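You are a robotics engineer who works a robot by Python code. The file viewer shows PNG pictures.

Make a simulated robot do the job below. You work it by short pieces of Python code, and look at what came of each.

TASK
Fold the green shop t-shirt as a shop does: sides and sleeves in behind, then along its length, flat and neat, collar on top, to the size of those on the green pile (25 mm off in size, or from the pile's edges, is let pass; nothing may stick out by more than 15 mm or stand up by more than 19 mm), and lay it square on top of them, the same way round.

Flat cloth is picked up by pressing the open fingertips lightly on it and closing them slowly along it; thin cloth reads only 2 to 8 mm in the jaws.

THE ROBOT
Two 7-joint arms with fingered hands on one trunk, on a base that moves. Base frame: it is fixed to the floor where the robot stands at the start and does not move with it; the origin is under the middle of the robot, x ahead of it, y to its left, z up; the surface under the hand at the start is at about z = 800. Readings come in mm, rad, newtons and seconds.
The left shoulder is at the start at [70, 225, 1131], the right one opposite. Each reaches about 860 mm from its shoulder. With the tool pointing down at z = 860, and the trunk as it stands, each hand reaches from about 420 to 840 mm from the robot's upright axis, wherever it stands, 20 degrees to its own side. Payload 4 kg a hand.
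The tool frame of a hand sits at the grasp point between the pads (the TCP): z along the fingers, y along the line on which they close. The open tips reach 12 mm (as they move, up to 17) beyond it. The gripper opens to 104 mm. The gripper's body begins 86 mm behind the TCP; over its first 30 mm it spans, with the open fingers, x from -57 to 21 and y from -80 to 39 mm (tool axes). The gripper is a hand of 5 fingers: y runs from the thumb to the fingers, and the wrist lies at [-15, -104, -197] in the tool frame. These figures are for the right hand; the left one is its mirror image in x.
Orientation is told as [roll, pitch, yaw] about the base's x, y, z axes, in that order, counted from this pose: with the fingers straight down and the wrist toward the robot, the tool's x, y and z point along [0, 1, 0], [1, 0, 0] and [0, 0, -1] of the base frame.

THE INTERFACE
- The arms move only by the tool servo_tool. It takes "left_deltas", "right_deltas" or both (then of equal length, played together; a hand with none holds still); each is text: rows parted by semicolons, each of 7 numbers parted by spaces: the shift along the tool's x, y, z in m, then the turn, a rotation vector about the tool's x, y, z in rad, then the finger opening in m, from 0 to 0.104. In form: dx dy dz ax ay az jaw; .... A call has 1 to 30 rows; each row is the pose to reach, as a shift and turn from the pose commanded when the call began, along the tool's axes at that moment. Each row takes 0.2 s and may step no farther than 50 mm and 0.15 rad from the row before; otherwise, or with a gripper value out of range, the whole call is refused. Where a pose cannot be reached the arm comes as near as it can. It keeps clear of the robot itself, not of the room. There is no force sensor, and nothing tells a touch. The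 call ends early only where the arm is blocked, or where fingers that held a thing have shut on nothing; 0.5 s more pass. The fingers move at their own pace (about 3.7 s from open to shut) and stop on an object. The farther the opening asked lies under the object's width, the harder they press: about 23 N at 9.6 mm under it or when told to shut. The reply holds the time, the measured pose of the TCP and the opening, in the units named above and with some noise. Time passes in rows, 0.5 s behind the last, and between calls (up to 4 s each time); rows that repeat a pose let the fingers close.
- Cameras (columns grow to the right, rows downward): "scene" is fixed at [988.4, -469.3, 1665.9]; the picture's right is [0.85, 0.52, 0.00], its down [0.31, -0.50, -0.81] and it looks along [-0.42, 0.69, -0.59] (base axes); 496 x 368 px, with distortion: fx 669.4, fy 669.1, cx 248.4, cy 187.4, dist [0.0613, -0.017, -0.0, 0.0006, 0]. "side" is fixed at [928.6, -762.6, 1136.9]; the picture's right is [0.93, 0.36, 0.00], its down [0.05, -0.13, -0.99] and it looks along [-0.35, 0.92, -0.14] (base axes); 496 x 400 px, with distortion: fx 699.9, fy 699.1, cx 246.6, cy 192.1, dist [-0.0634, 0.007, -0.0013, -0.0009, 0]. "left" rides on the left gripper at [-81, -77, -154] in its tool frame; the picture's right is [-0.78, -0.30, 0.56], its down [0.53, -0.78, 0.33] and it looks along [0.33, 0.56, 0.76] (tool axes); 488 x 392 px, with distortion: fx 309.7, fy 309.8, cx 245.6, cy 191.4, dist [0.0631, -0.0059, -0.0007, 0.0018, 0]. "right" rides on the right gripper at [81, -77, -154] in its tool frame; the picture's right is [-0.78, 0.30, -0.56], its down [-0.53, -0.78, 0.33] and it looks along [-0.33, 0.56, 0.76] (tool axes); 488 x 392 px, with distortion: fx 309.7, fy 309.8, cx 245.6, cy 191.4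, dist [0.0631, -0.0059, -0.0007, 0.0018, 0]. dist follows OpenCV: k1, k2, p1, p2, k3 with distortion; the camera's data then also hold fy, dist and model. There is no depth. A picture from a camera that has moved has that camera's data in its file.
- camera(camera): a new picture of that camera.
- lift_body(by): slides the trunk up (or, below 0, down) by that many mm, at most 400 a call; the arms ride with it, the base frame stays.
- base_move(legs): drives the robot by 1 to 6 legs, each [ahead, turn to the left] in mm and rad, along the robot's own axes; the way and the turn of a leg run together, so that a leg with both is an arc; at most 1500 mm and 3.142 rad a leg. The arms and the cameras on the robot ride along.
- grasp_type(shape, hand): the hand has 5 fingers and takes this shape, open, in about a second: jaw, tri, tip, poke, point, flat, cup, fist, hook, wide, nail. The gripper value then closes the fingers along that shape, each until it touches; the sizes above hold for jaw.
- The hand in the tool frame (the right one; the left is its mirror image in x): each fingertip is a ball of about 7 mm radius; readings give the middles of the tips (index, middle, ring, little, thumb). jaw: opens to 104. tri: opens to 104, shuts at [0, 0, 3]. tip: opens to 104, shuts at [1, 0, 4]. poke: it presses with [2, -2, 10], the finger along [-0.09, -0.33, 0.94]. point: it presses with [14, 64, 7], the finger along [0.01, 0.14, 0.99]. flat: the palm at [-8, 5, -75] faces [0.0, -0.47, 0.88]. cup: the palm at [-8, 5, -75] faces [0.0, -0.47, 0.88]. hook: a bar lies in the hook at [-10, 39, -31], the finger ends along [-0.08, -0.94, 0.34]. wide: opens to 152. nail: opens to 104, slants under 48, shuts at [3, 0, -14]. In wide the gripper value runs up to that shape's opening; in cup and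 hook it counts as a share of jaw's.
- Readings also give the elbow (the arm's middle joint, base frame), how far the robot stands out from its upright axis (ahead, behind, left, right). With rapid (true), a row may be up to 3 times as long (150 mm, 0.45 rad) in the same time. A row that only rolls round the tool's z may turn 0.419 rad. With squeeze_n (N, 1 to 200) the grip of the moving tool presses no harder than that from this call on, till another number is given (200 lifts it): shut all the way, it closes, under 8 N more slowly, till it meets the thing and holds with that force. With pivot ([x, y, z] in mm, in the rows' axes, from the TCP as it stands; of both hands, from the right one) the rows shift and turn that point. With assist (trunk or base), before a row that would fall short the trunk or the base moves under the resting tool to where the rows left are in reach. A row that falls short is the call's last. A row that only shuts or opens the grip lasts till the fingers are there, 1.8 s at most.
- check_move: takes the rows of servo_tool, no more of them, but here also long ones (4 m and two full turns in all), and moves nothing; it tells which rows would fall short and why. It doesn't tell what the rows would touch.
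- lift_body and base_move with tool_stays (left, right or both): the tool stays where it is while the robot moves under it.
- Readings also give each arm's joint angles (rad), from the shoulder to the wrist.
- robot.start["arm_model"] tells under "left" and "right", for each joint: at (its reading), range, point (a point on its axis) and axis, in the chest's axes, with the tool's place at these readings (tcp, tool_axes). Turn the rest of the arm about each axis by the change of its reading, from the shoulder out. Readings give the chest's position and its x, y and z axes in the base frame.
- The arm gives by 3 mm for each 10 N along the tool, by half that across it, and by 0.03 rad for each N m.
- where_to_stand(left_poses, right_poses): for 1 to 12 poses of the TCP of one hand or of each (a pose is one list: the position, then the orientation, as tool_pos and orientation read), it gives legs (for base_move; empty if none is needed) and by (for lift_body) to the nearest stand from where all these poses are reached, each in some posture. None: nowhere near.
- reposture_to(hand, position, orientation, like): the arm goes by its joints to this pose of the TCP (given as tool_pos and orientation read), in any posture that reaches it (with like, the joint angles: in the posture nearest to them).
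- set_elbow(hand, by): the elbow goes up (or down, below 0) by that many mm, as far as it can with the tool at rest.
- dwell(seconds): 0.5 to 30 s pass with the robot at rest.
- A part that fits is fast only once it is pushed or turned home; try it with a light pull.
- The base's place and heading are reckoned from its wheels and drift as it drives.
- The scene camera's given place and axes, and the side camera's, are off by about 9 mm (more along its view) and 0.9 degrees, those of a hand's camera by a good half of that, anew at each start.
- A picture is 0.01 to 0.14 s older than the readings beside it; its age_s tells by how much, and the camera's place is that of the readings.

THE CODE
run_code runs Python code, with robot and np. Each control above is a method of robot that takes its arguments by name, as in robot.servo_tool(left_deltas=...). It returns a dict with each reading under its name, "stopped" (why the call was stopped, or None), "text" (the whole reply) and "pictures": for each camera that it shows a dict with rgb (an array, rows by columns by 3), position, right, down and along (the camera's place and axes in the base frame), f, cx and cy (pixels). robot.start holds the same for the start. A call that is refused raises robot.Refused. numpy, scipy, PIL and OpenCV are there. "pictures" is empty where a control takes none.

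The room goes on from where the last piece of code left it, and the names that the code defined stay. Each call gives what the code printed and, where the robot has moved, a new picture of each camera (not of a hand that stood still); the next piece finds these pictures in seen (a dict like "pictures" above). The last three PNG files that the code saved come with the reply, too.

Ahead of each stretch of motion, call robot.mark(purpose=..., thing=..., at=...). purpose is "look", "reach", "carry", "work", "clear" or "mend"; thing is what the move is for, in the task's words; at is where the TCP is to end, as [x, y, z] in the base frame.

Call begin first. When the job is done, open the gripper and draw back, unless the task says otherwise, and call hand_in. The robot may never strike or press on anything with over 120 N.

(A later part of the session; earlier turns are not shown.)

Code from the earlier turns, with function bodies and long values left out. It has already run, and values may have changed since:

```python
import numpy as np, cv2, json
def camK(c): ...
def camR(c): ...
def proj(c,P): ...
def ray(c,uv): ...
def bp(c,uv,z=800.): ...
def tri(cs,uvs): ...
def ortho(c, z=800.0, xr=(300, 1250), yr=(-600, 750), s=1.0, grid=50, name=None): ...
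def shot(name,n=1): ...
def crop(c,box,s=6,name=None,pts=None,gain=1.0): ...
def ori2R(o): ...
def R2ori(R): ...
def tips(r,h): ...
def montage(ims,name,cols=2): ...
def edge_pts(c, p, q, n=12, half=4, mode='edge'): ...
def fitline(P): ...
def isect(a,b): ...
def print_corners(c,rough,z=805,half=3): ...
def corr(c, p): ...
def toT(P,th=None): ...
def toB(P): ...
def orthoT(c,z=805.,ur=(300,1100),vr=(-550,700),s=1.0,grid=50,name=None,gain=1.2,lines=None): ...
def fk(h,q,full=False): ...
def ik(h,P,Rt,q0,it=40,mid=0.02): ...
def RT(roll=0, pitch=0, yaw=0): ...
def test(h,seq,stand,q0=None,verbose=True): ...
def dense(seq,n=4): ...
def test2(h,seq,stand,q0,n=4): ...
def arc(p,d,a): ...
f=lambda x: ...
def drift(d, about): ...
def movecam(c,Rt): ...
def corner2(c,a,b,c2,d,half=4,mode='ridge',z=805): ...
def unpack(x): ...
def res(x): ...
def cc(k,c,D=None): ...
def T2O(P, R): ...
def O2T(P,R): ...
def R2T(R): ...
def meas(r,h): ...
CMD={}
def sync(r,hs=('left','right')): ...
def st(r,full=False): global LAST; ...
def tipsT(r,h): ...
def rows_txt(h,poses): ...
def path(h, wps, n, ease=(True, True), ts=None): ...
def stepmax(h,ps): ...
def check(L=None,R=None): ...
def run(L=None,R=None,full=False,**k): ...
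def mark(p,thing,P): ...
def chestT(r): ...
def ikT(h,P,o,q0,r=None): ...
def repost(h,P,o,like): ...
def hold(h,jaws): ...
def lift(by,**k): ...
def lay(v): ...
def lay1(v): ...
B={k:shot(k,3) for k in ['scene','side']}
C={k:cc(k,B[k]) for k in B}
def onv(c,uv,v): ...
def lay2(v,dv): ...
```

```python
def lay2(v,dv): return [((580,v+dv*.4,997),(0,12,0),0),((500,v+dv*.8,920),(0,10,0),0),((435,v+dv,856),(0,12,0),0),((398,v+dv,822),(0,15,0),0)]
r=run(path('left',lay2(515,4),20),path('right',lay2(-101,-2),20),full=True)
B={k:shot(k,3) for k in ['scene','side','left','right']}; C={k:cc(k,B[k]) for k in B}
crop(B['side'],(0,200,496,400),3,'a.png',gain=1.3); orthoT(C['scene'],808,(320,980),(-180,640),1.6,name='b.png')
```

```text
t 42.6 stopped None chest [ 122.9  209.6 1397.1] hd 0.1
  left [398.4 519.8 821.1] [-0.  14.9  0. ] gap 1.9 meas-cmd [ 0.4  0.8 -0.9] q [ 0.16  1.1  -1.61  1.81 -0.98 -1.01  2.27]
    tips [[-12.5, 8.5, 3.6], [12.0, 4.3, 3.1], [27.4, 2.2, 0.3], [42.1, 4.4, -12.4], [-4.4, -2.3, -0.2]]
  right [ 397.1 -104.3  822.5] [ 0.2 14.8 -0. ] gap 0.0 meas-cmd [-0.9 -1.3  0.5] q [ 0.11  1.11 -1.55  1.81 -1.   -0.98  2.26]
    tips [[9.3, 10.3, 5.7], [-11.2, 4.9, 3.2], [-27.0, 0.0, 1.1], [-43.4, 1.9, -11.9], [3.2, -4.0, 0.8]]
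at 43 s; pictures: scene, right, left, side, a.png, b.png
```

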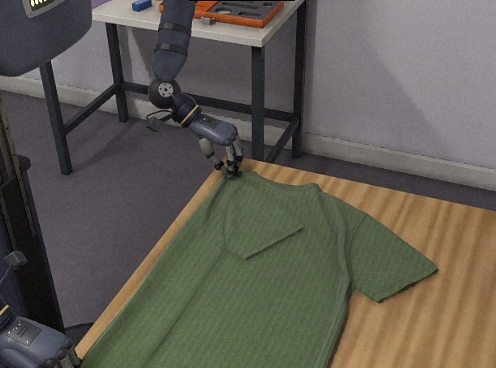

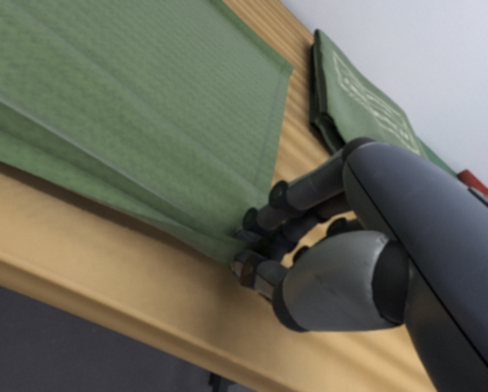

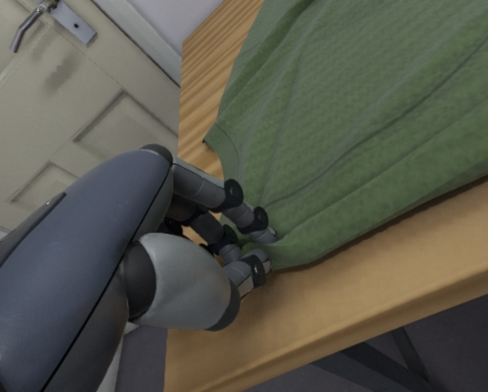

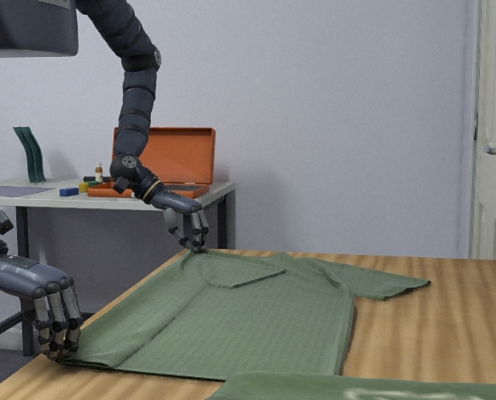

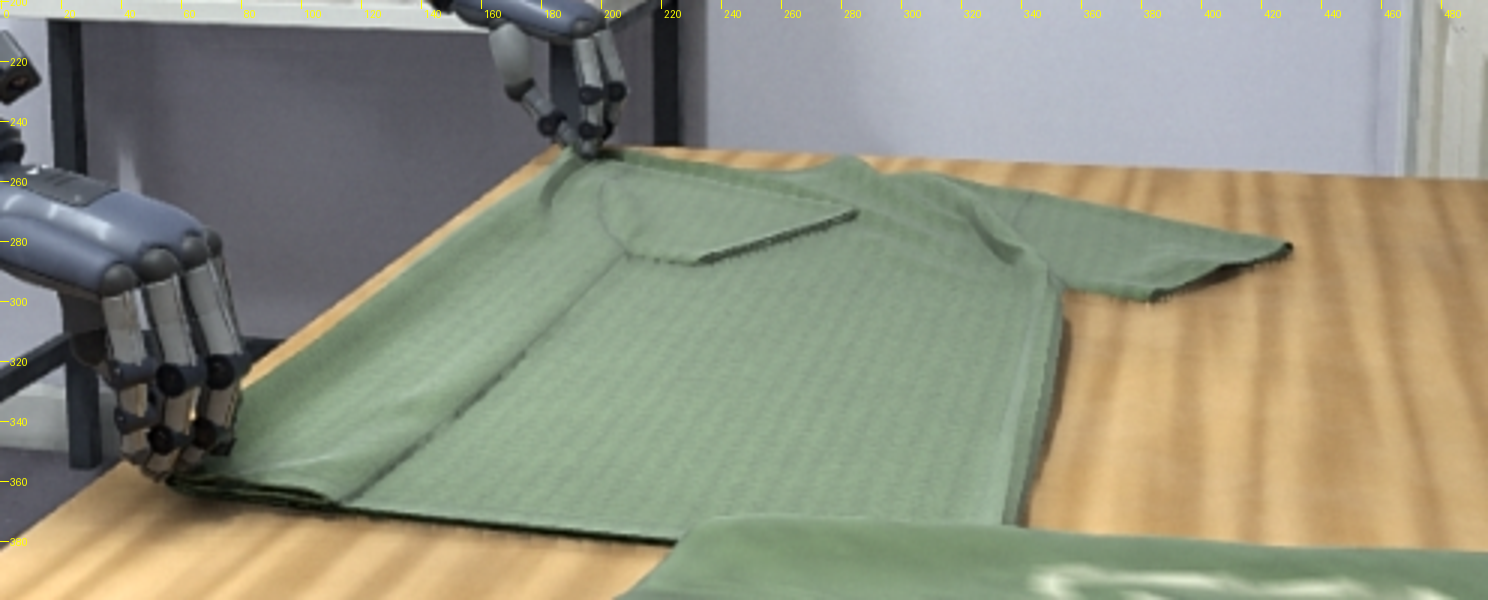

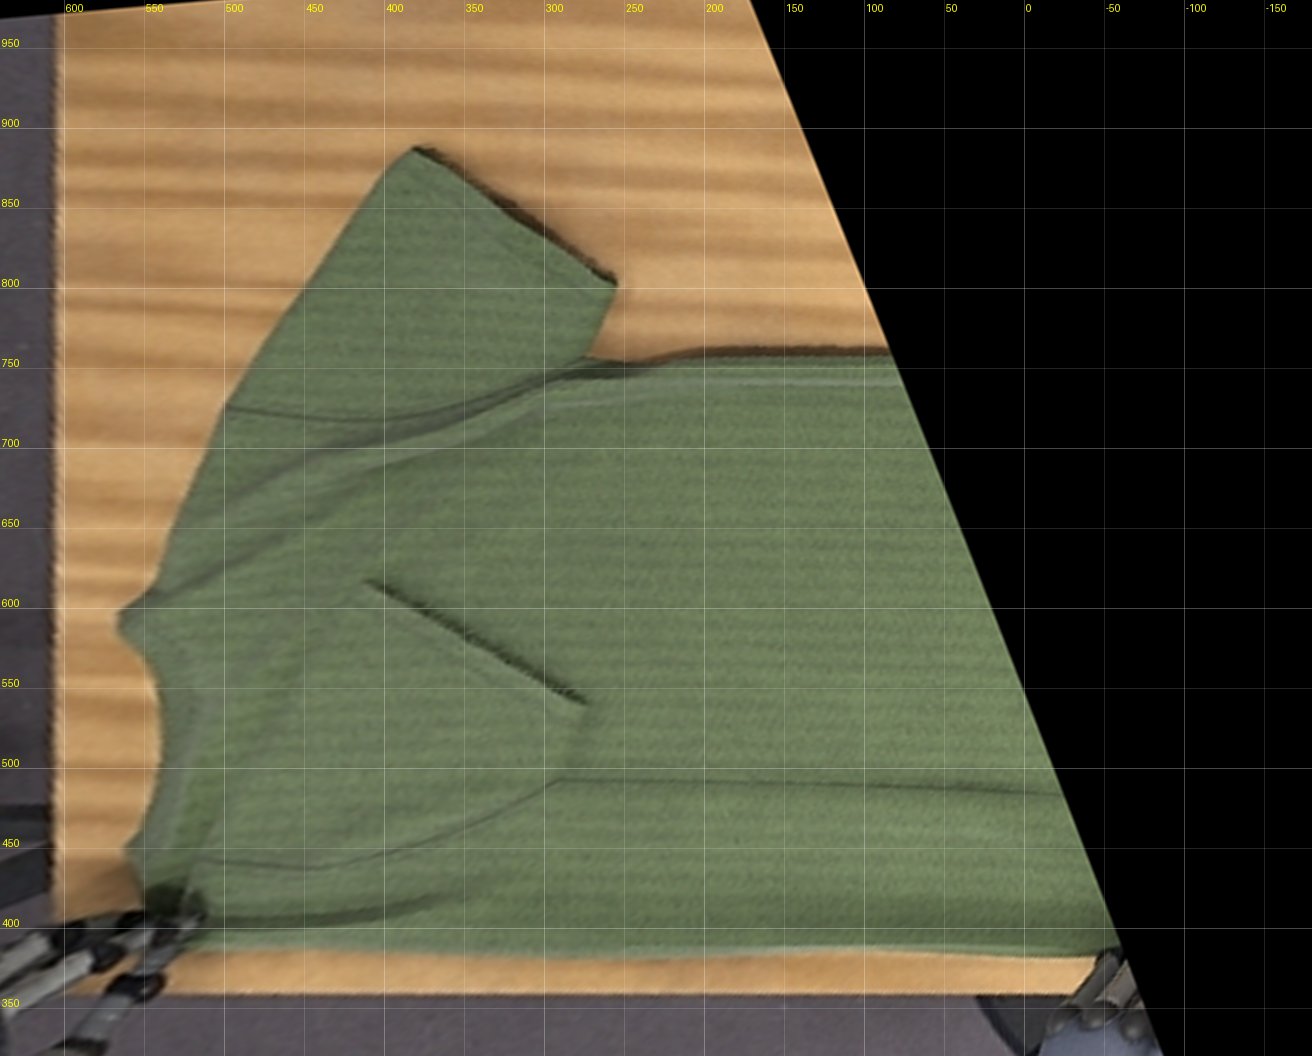

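```python
mark('clear','green shop t-shirt',(400,517,900))
def rel(h,v): return [(np.array([397,v,821.]),RT(0,13,0),15),(np.array([396,v,820.]),RT(0,10,0),32),(np.array([396,v,820.]),RT(0,10,0),36)]+[(np.array([396,v,820.]),RT(0,10,0),46)]
Lr,Rr=rel('left',517),rel('right',-102)
r=run(Lr,Rr)
B={k:shot(k,2) for k in ['left','right']}
montage([crop(B['left'],(150,150,400,330),3,gain=1.5),crop(B['right'],(100,150,350,330),3,gain=1.5)],'a.png')
```

```text
t 44.3 stopped None chest [ 122.9  209.5 1397.1] hd 0.1
  left [396.1 518.1 819.2] [ 0.3 10.1  0. ] gap 44.8 meas-cmd [ 0.1  1.1 -0.8] q [ 0.18  1.12 -1.6   1.84 -0.86 -0.95  2.18]
  right [ 395.2 -104.   820.5] [0.  9.8 0. ] gap 45.1 meas-cmd [-0.8 -2.   0.5] q [ 0.14  1.13 -1.54  1.85 -0.87 -0.92  2.17]
at 44 s; pictures: scene, right, left, side, a.png
```

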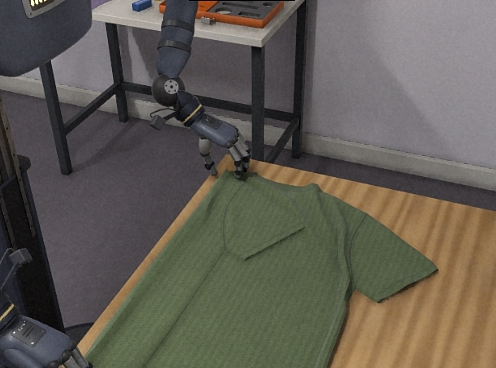

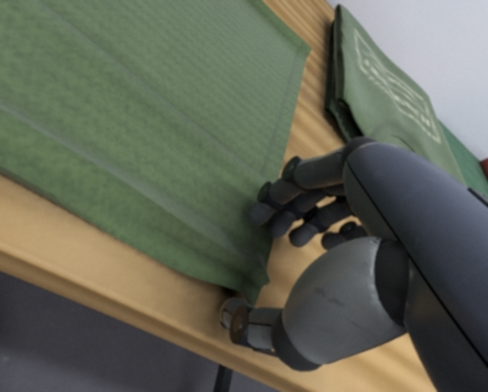

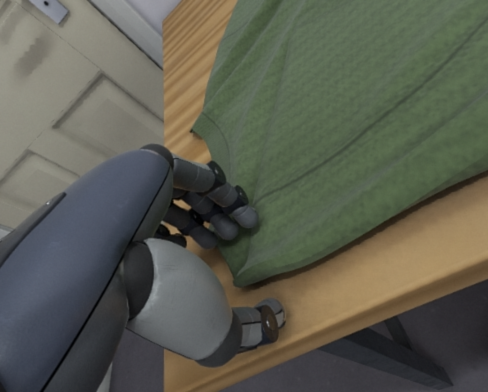

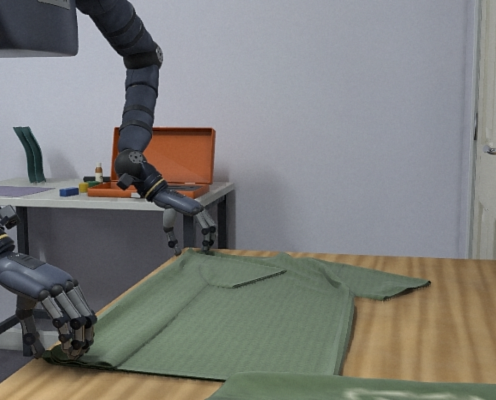

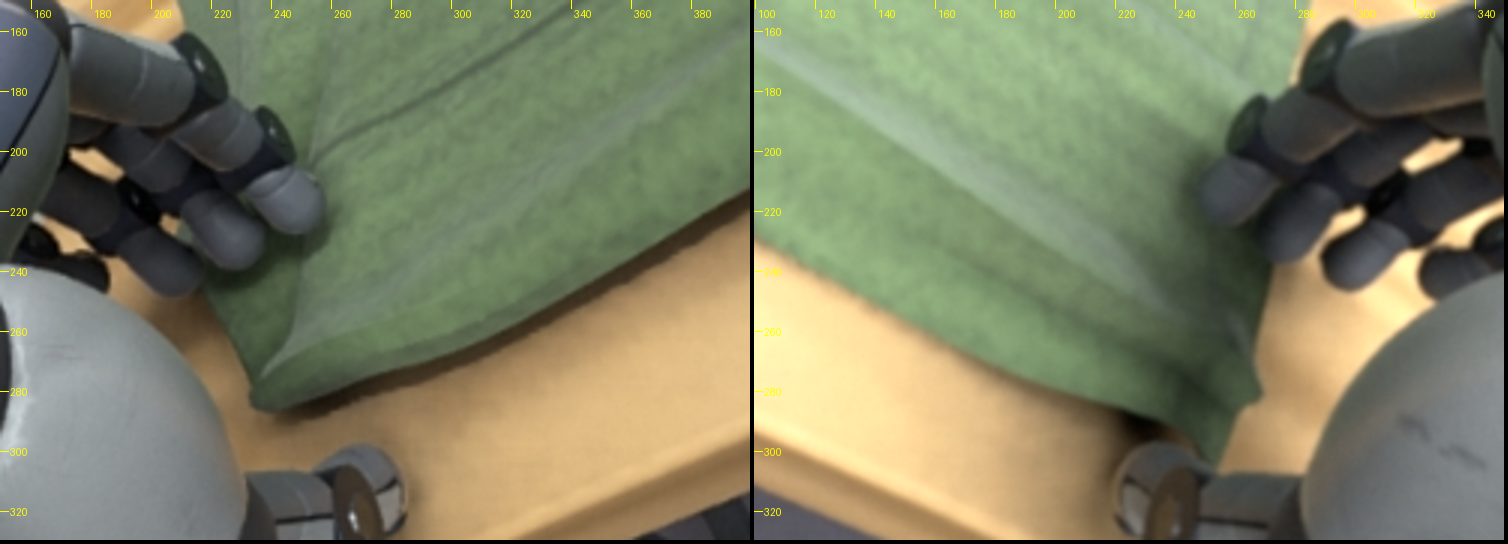

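```python
mark('reach','green shop t-shirt (far sleeve and hem corner)',(850,385,815))
L=path('left',[((402,516,880),(0,8,0),46),((540,480,1090),(0,0,0),46)],11)
R=path('right',[((402,-102,880),(0,8,0),46),((540,-102,1090),(0,0,0),46)],11)
r=run(L,R)
B={k:shot(k,4) for k in ['scene','side','left','right']}; C={k:cc(k,B[k]) for k in B}; B4=B
orthoT(C['scene'],808,(320,980),(-180,640),1.6,name='a.png')
orthoT(C['left'],808,(320,980),(-180,640),1.6,name='b.png')
orthoT(C['right'],808,(320,1050),(-520,300),1.6,name='c.png')
```

```text
t 46.8 stopped None chest [ 123.3  209.5 1395.5] hd 0.1
  left [ 540.2  480.5 1090. ] [-0.1  0.2 -0.1] gap 45.1 meas-cmd [ 0.2  0.5 -0. ] q [ 0.85  1.35 -1.25  2.4   0.57 -1.14  1.23]
  right [ 540.1 -102.1 1091.1] [ 0.1 -0.1  0.4] gap 45.1 meas-cmd [ 0.1 -0.1  1.1] q [ 0.7   1.46 -1.09  2.35  0.65 -1.    1.12]
at 47 s; pictures: scene, right, left, side, a.png, b.png, c.png
```

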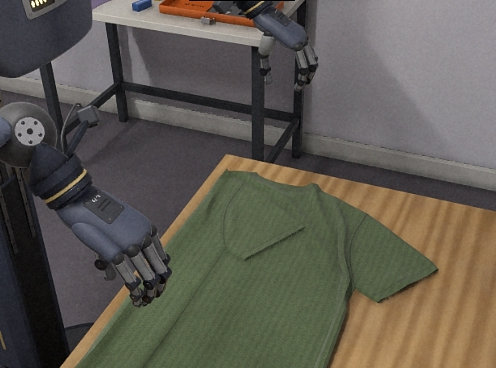

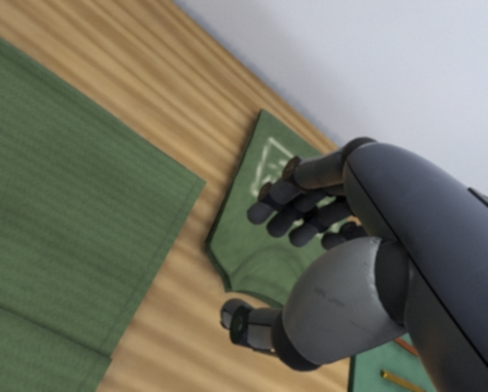

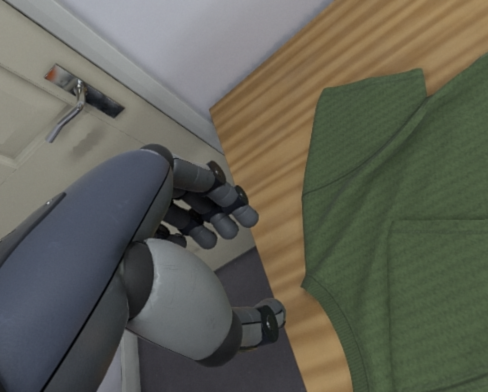

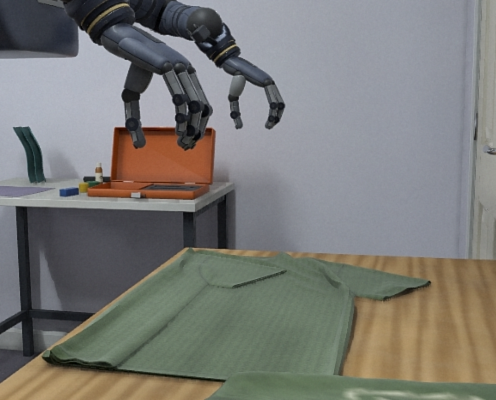

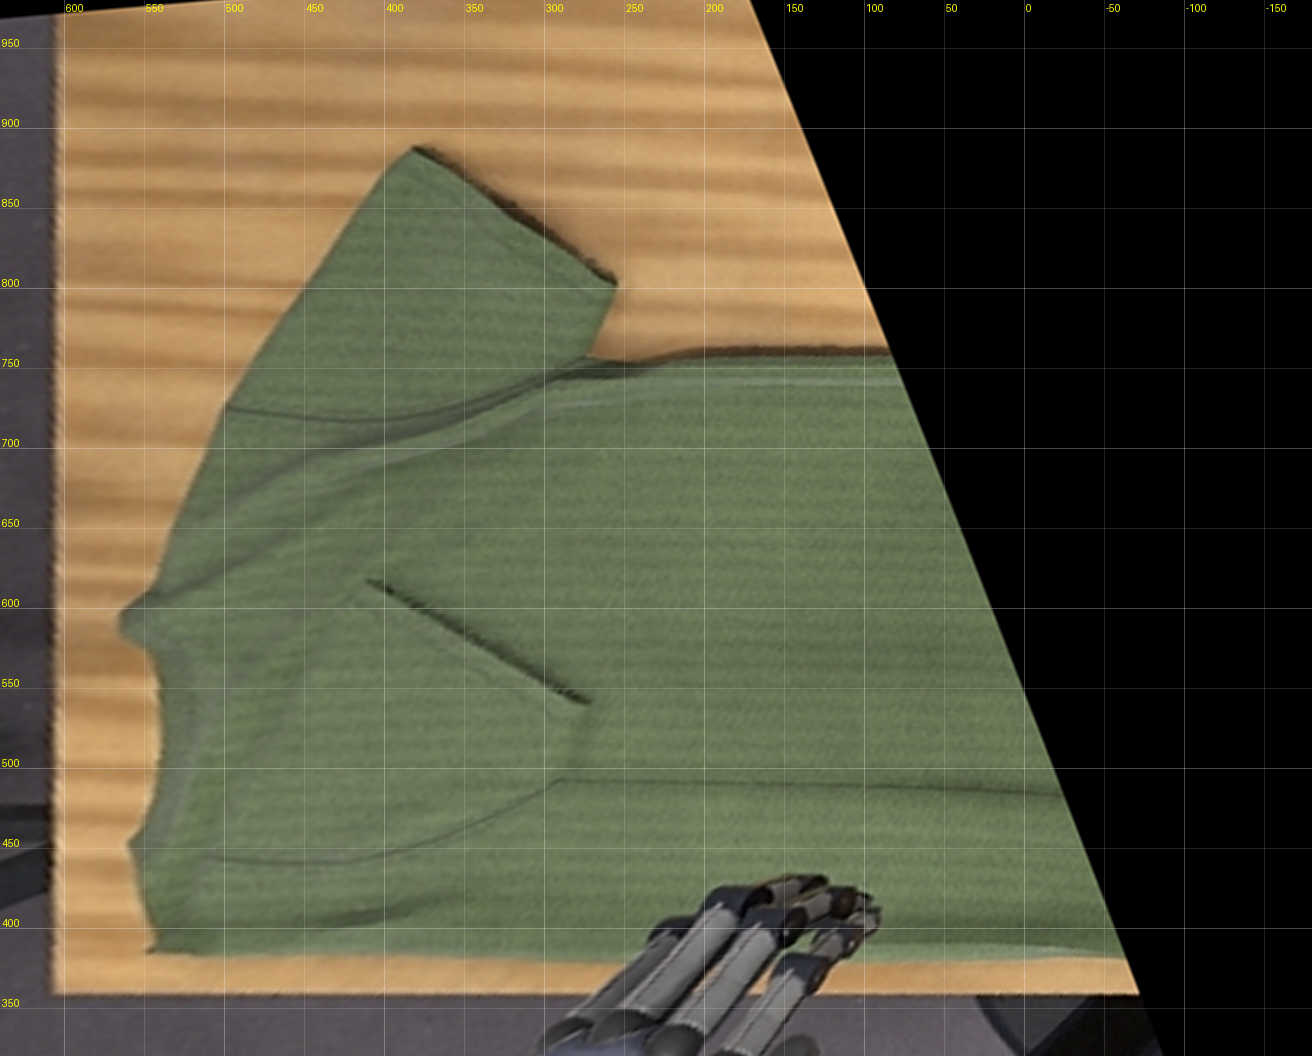

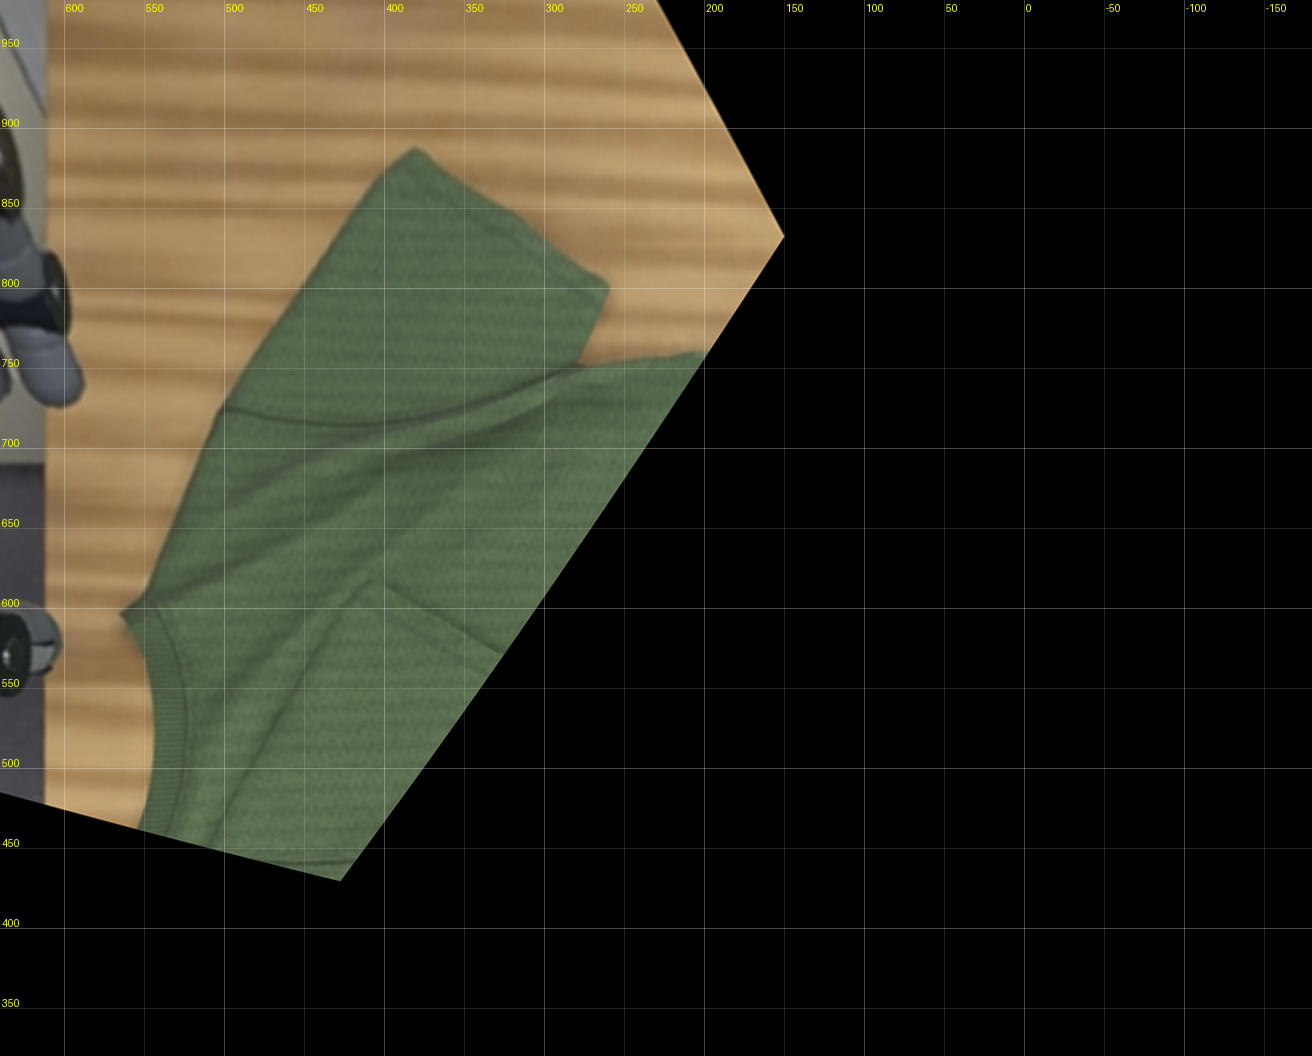

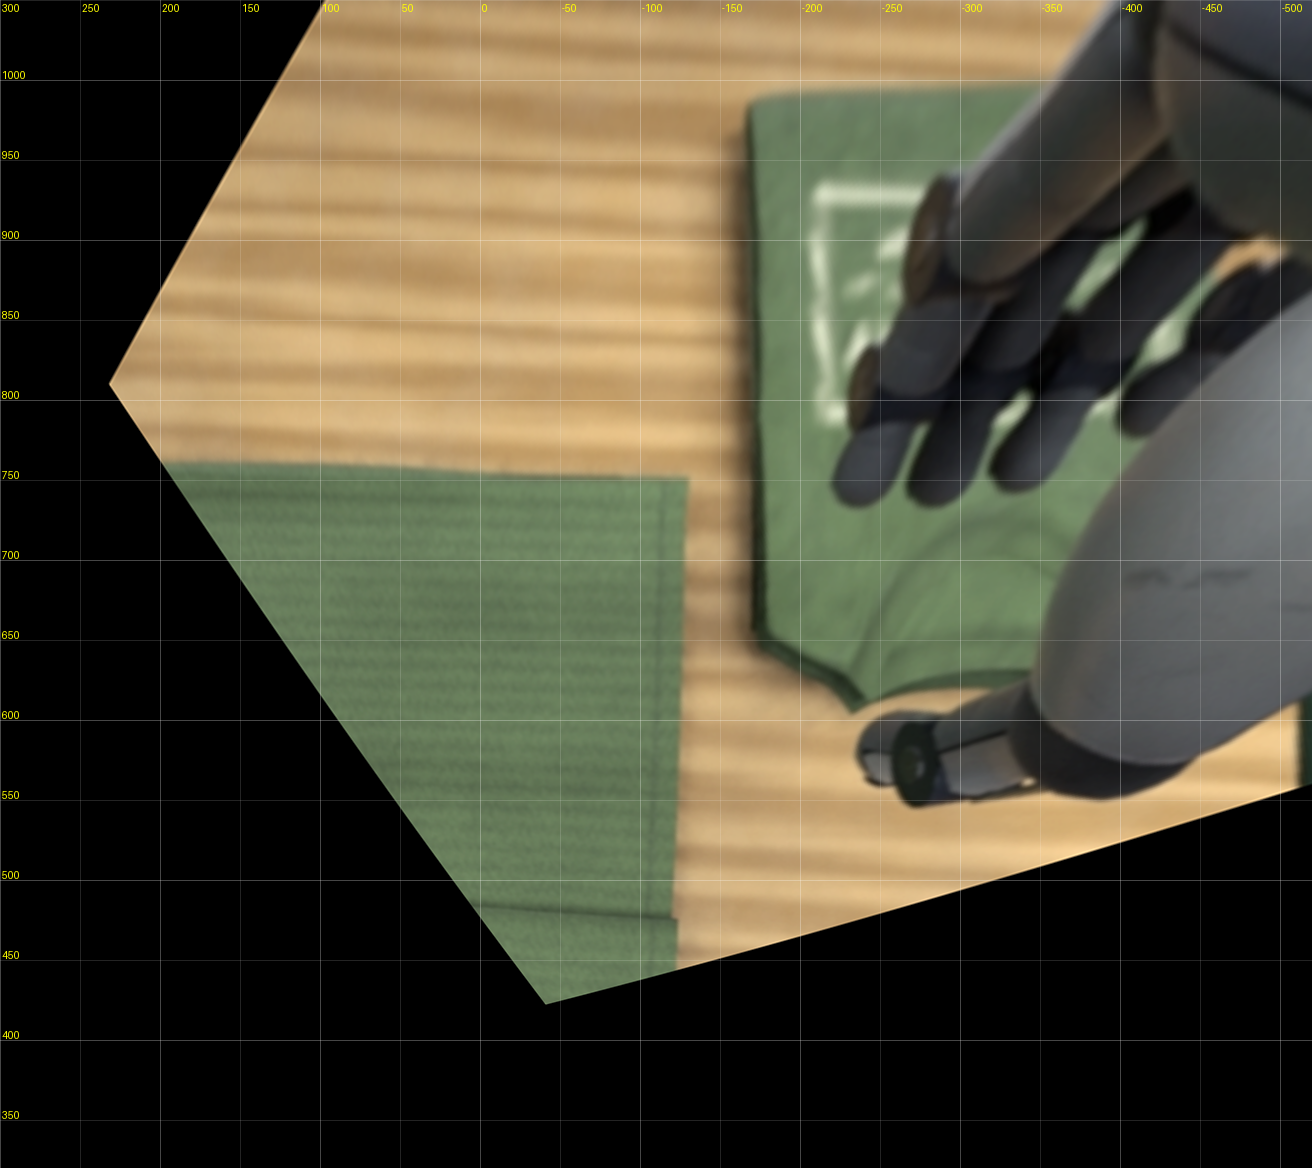

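```python
mark('reach','green shop t-shirt (far sleeve and hem corner)',(847,380,815))
r=lift(-145)
WL=[((760,405,900),(0,0,0),47),((847,380,832),(0,0,0),47)]
WR=[((670,-106,900),(0,0,0),47),((722,-108,832),(0,0,0),47)]
FL=[((847,380,812),(0,0,0),0),((790,388,915),(0,5,0),0),((665,395,990),(0,12,0),0),((560,392,915),(0,15,0),0),((495,386,828),(0,15,0),0)]
FR=[((722,-108,812),(0,0,0),0),((700,-110,860),(0,5,0),0),((652,-111,888),(0,12,0),0),((615,-110,860),(0,15,0),0),((597,-108,826),(0,15,0),0)]
check(path('left',WL+FL,30),path('right',WR+FR,30))
```

```text
t 49.0 stopped None chest [ 122.5  209.5 1251.7] hd 0.1
  left [539.3 480.7 945.6] [-0.1  0.4 -0.1] gap 45.1 meas-cmd [-0.7  0.7  0.6] q [ 0.86  1.35 -1.26  2.4   0.56 -1.14  1.24]
  right [ 539.1 -102.2  946.4] [ 0.1 -0.   0.4] gap 45.1 meas-cmd [-0.9 -0.2  1.4] q [ 0.75  1.47 -1.15  2.35  0.64 -0.99  1.13]
left 30 rows, max step 39.8 mm 0.029 rad
right 30 rows, max step 19.9 mm 0.031 rad
every row is in reach
left fingertips at the last pose, as now bent (base frame): [[458.0, 465.0, 831.0], [455.0, 481.0, 831.0], [452.0, 497.0, 835.0], [449.0, 513.0, 848.0], [399.0, 461.0, 817.0]]
right fingertips at the last pose, as now bent (base frame): [[639.0, 6.0, 830.0], [642.0, -11.0, 830.0], [645.0, -27.0, 835.0], [646.0, -43.0, 847.0], [582.0, -10.0, 816.0]]
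at 49 s; pictures: scene, right, left, side
```

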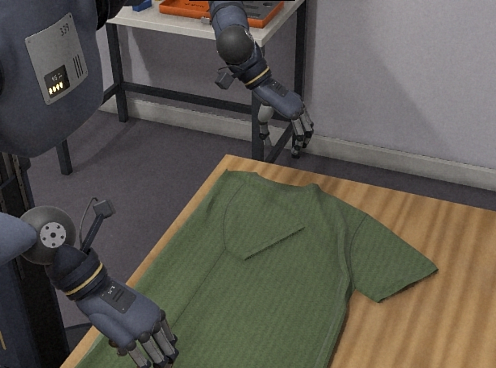

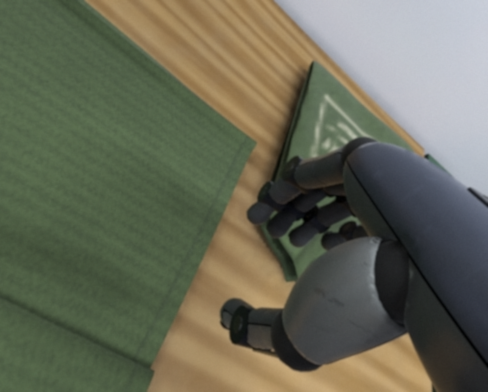

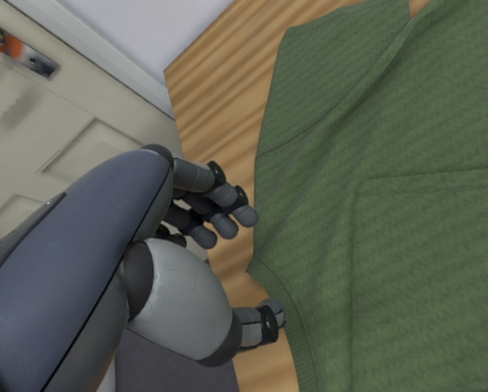

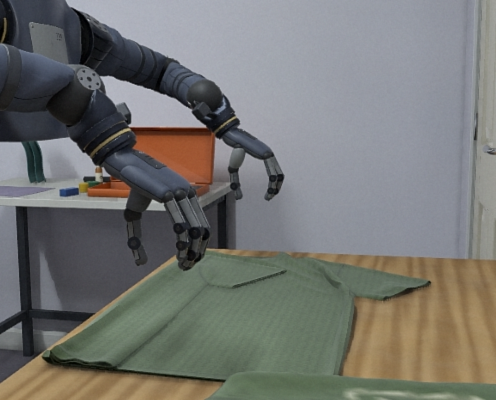

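```python
WL=[((770,400,895),(0,0,0),46),((845,380,842),(0,-1,0),46),((847,380,812),(0,-1,0),46)]
WR=[((680,-105,890),(0,0,0),46),((720,-106,842),(0,0,0),46),((721,-106,812),(0,0,0),46)]
r=run(path('left',WL,14,ts=[.55,.87,1]),path('right',WR,14,ts=[.55,.87,1]),full=True)
print(tipsT(r,'left').round(1)); print(tipsT(r,'right').round(1))
```

```text
t 52.3 stopped None chest [ 122.3  209.4 1252. ] hd 0.1
  left [846.9 379.6 813.5] [ 0.2 -0.6 -0.3] gap 44.8 meas-cmd [-0.1 -0.4  1.5] q [ 1.05  0.32 -1.29  0.82  0.73 -0.78  0.7 ]
    tips [[-6.2, 29.1, 4.3], [10.3, 29.7, 4.4], [27.1, 30.3, 0.4], [43.1, 32.5, -11.9], [-0.7, -31.4, 3.0]]
  right [ 720.5 -105.5  813.3] [ 0.1 -0.   0.4] gap 45.5 meas-cmd [-0.5  0.5  1.3] q [ 0.81  0.9  -1.2   1.48  0.67 -0.77  0.8 ]
    tips [[5.8, 29.8, 3.3], [-10.9, 30.2, 4.2], [-27.3, 31.0, 0.6], [-43.4, 32.7, -12.4], [0.4, -30.3, 2.9]]
[[875.9 373.3 808.9]
 [876.6 389.8 808.8]
 [877.3 406.5 812.9]
 [879.7 422.5 825.2]
 [815.5 379.1 810.8]]
[[ 750.3  -99.5  810. ]
 [ 750.8 -116.2  809.1]
 [ 751.7 -132.6  812.6]
 [ 753.6 -148.7  825.6]
 [ 690.2 -105.3  810.4]]
at 52 s; pictures: scene, right, left, side
```

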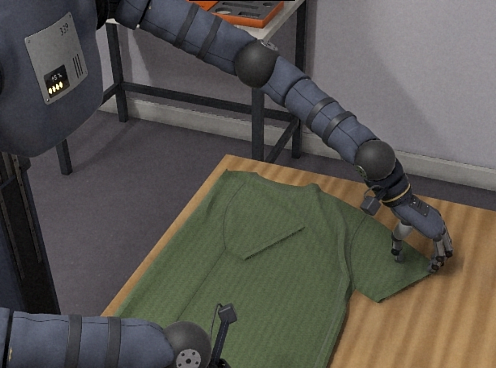

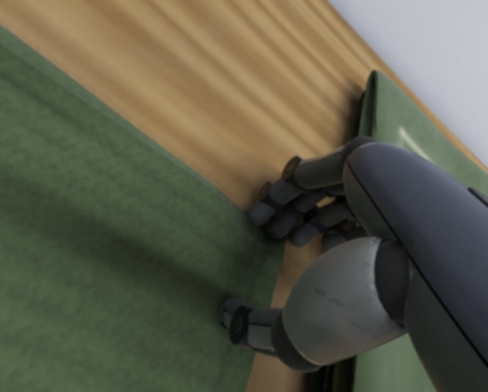

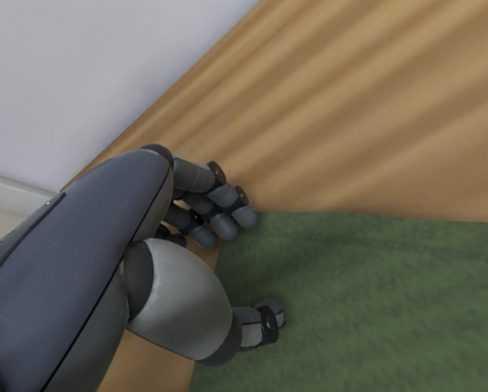

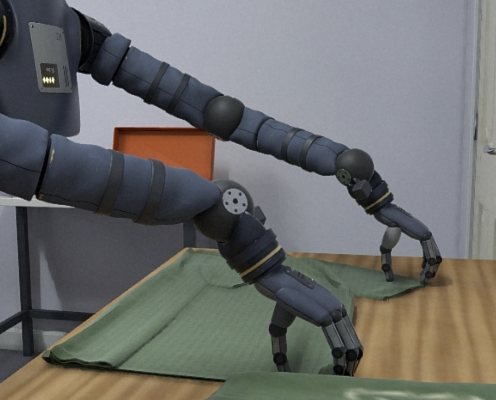

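```python
mark('work','green shop t-shirt (fold the second side in)',(495,386,828))
r=run(hold('left',[15,0,0]),hold('right',[15,0,0]),full=True)
FL=[((840,381,840),(0,1,0),0),((815,385,885),(0,4,0),0)]
FR=[((719,-106,826),(0,1,0),0),((708,-107,848),(0,4,0),0)]
r=run(path('left',FL,6),path('right',FR,6),full=True)
B={k:shot(k,2) for k in ['side','left','right']}
montage([crop(B['left'],(150,150,450,392),3,gain=1.6),crop(B['right'],(60,150,360,392),3,gain=1.6)],'a.png')
crop(B['side'],(200,200,496,400),4,'b.png',gain=1.4)
```

```text
t 54.1 stopped None chest [ 122.3  209.5 1251.9] hd 0.1
  left [846.4 379.9 813.1] [ 0.2 -0.8 -0.2] gap 5.2 meas-cmd [-0.6 -0.1  1.1] q [ 1.05  0.32 -1.29  0.82  0.73 -0.78  0.7 ]
    tips [[-9.6, 7.2, 3.5], [11.1, 5.2, 2.1], [28.3, 4.3, 1.4], [42.6, 6.6, -11.9], [0.4, -2.7, -0.7]]
  right [ 720.4 -105.4  813.3] [ 0.1 -0.   0.4] gap 9.2 meas-cmd [-0.6  0.6  1.3] q [ 0.81  0.9  -1.2   1.48  0.67 -0.77  0.8 ]
    tips [[6.1, 10.5, 2.9], [-11.2, 10.4, 3.4], [-26.7, 8.1, 0.9], [-43.0, 8.6, -12.1], [2.4, -3.5, 0.8]]
t 55.6 stopped stopped in row 5 (left hand): the held thing left the tool; the commanded pose is now the measured one chest [ 122.5  209.8 1251.9] hd 0.1
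  left [819.8 384.1 877.3] [ 0.1  3.7 -0.2] gap 0.0 meas-cmd [ 4.8 -0.9 -7.7] q [ 1.05  0.52 -1.26  1.25  0.6  -0.95  0.88]
    tips [[-6.9, 1.1, 3.6], [11.6, 4.4, 3.5], [28.2, 2.9, -0.3], [42.7, 5.2, -12.6], [0.2, 7.1, -3.0]]
  right [ 710.1 -105.9  845.1] [-0.   3.1  0.3] gap 4.8 meas-cmd [ 2.1  1.1 -2.9] q [ 0.79  0.97 -1.17  1.62  0.61 -0.8   0.87]
    tips [[3.2, 11.7, 4.5], [-11.1, 8.3, 2.6], [-27.6, 3.0, 1.3], [-42.2, 5.7, -12.3], [1.0, -3.6, 0.6]]
t: 55.6
left_tool_pos: [748.7, 517.4, 877.3]
left_orientation: [0.002, -0.065, 0.164]
left_finger_gap: 0.0
left_shape: jaw
left_fingertips: [[-6.9, 1.1, 3.6], [11.6, 4.4, 3.5], [28.2, 2.9, -0.3], [42.7, 5.2, -12.6], [0.2, 7.1, -3.0]]
left_joint angles: [1.047, 0.515, -1.258, 1.246, 0.599, -0.948, 0.885]
left_elbow: [355.0, 649.0, 1109.0]
right_tool_pos: [722.2, 16.0, 845.1]
right_orientation: [0.0, -0.054, 0.173]
right_finger_gap: 4.8
right_shape: jaw
right_fingertips: [[3.2, 11.7, 4.5], [-11.1, 8.3, 2.6], [-27.6, 3.0, 1.3], [-42.2, 5.7, -12.3], [1.0, -3.6, 0.6]]
right_joint angles: [0.791, 0.974, -1.166, 1.625, 0.606, -0.805, 0.874]
right_elbow: [386.0, -216.0, 1117.0]
left joints allow a turn about the tool's z of: [1.396, -1.396]
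right joints allow a turn about the tool's z of: [2.793, -0.524]
trunk travel left (down, up): [-747.0, 193.0]
robot x, y, heading: [92.7, 227.4, 0.162]
stands out: [740.0, 270.0, 450.0, 560.0]
chest position: [90.2, 229.3, 1251.9]
chest axes: [[0.9865, 0.1636, 0.0003], [-0.1636, 0.9865, -0.0002], [-0.0003, 0.0002, 1.0]]
stopped in row 5 (left hand): the held thing left the tool; the commanded pose is now the measured one
at 56 s; pictures: scene, right, left, side, a.png, b.png
```

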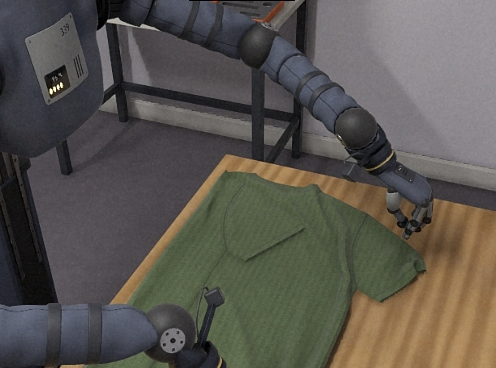

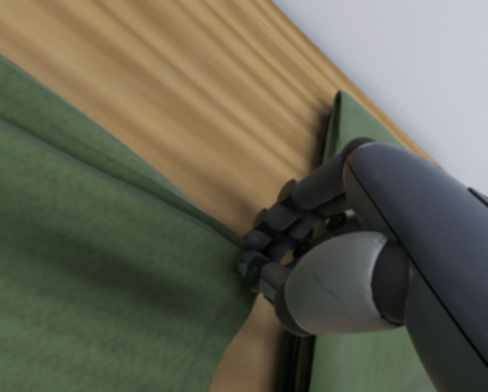

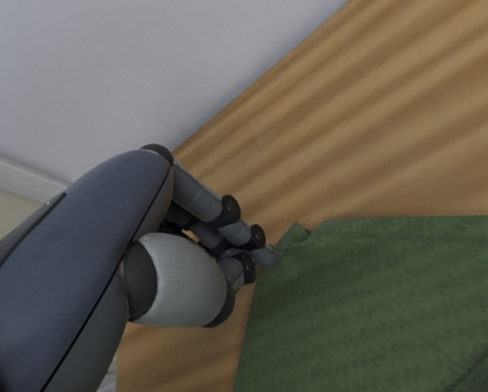

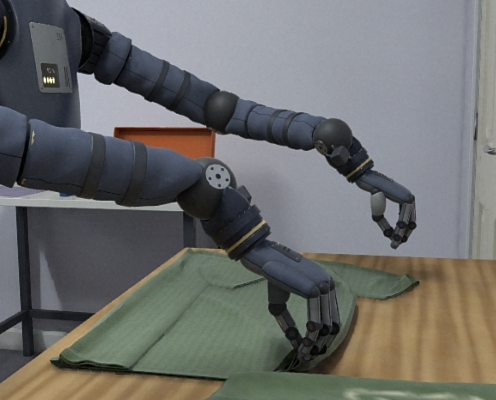

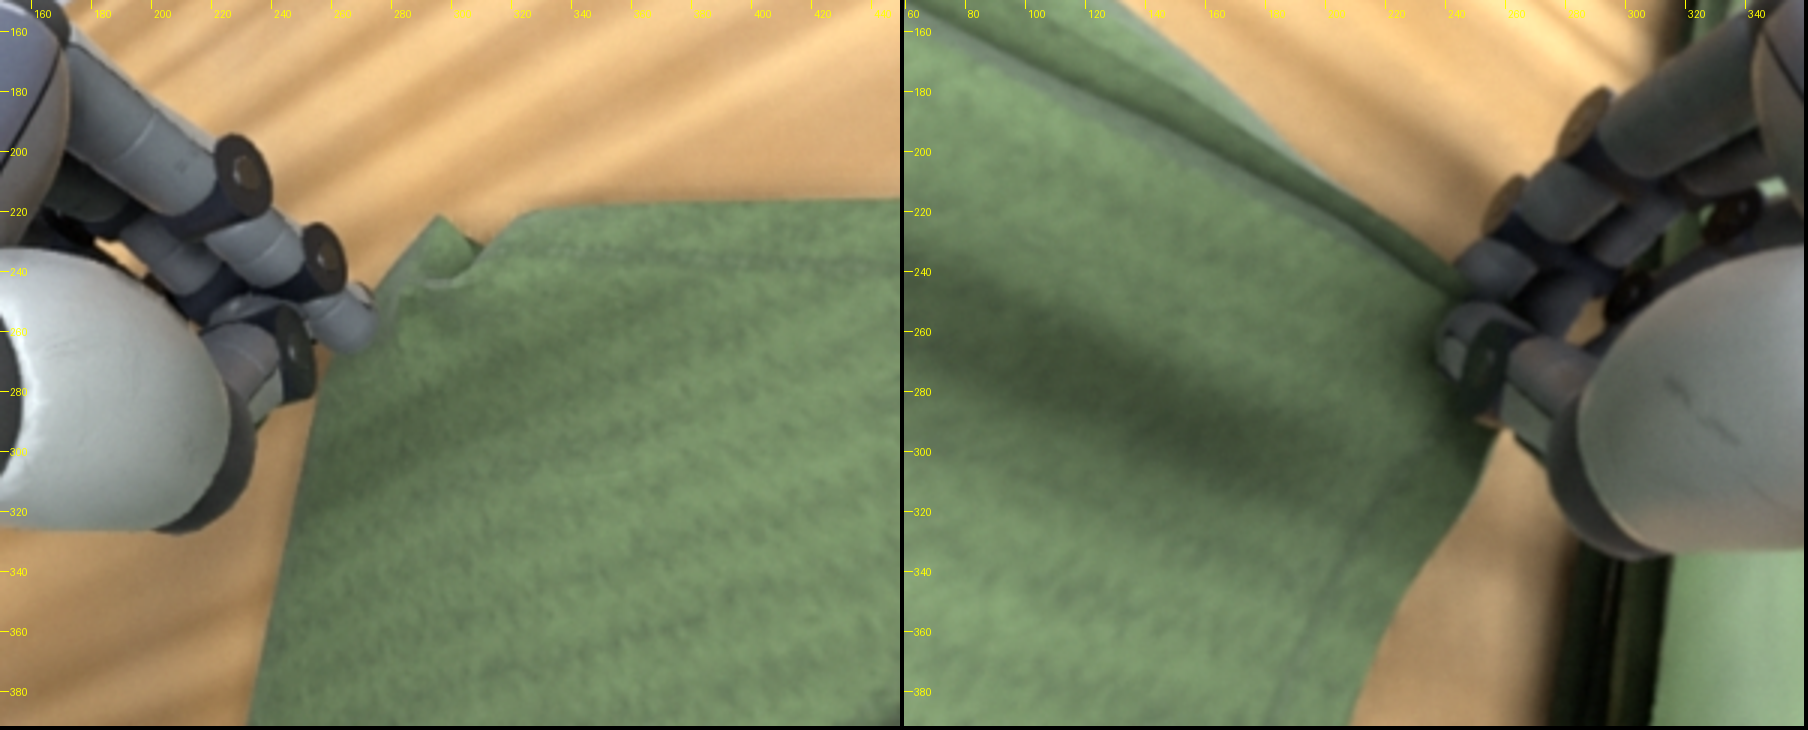

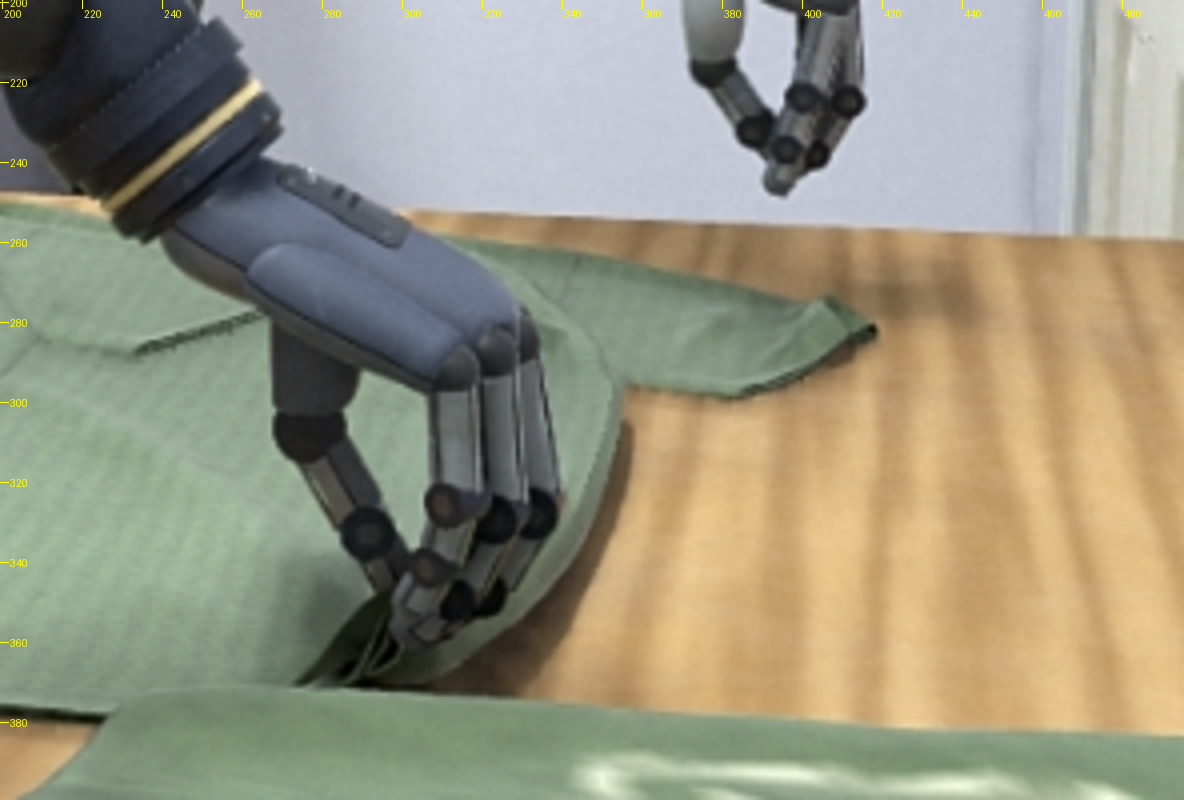

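```python
sync(r); CMD['left'][2]=0; CMD['right'][2]=0
B={k:shot(k,4) for k in ['scene','side','left']}; C={k:cc(k,B[k]) for k in B}
montage([orthoT(C['left'],806,(740,920),(260,470),3.5,grid=20),orthoT(C['scene'],806,(740,920),(260,470),3.5,grid=20)],'a.png')
orthoT(C['scene'],808,(320,980),(-180,640),1.6,name='b.png')
print(tri([C['left'],C['side']],[(296,221),(418,282)]), toT(tri([C['left'],C['side']],[(296,221),(418,282)])[0]))
print(toT(bp(C['side'],[(52,363),(118,371)],806)),toT(bp(cc('side',B4['side']),[(42,357),(114,369)],806)))
```

```text
(array([796.164, 502.958, 808.8  ]), [array([0.6, 0.8]), array([ 0.4, -0.2])]) [866.336 369.196 808.8  ]
[[ 394.019 -120.736  806.   ]
 [ 485.769 -127.971  806.   ]] [[ 371.591 -104.14   806.   ]
 [ 478.504 -122.878  806.   ]]
at 56 s; pictures: a.png, b.png
```

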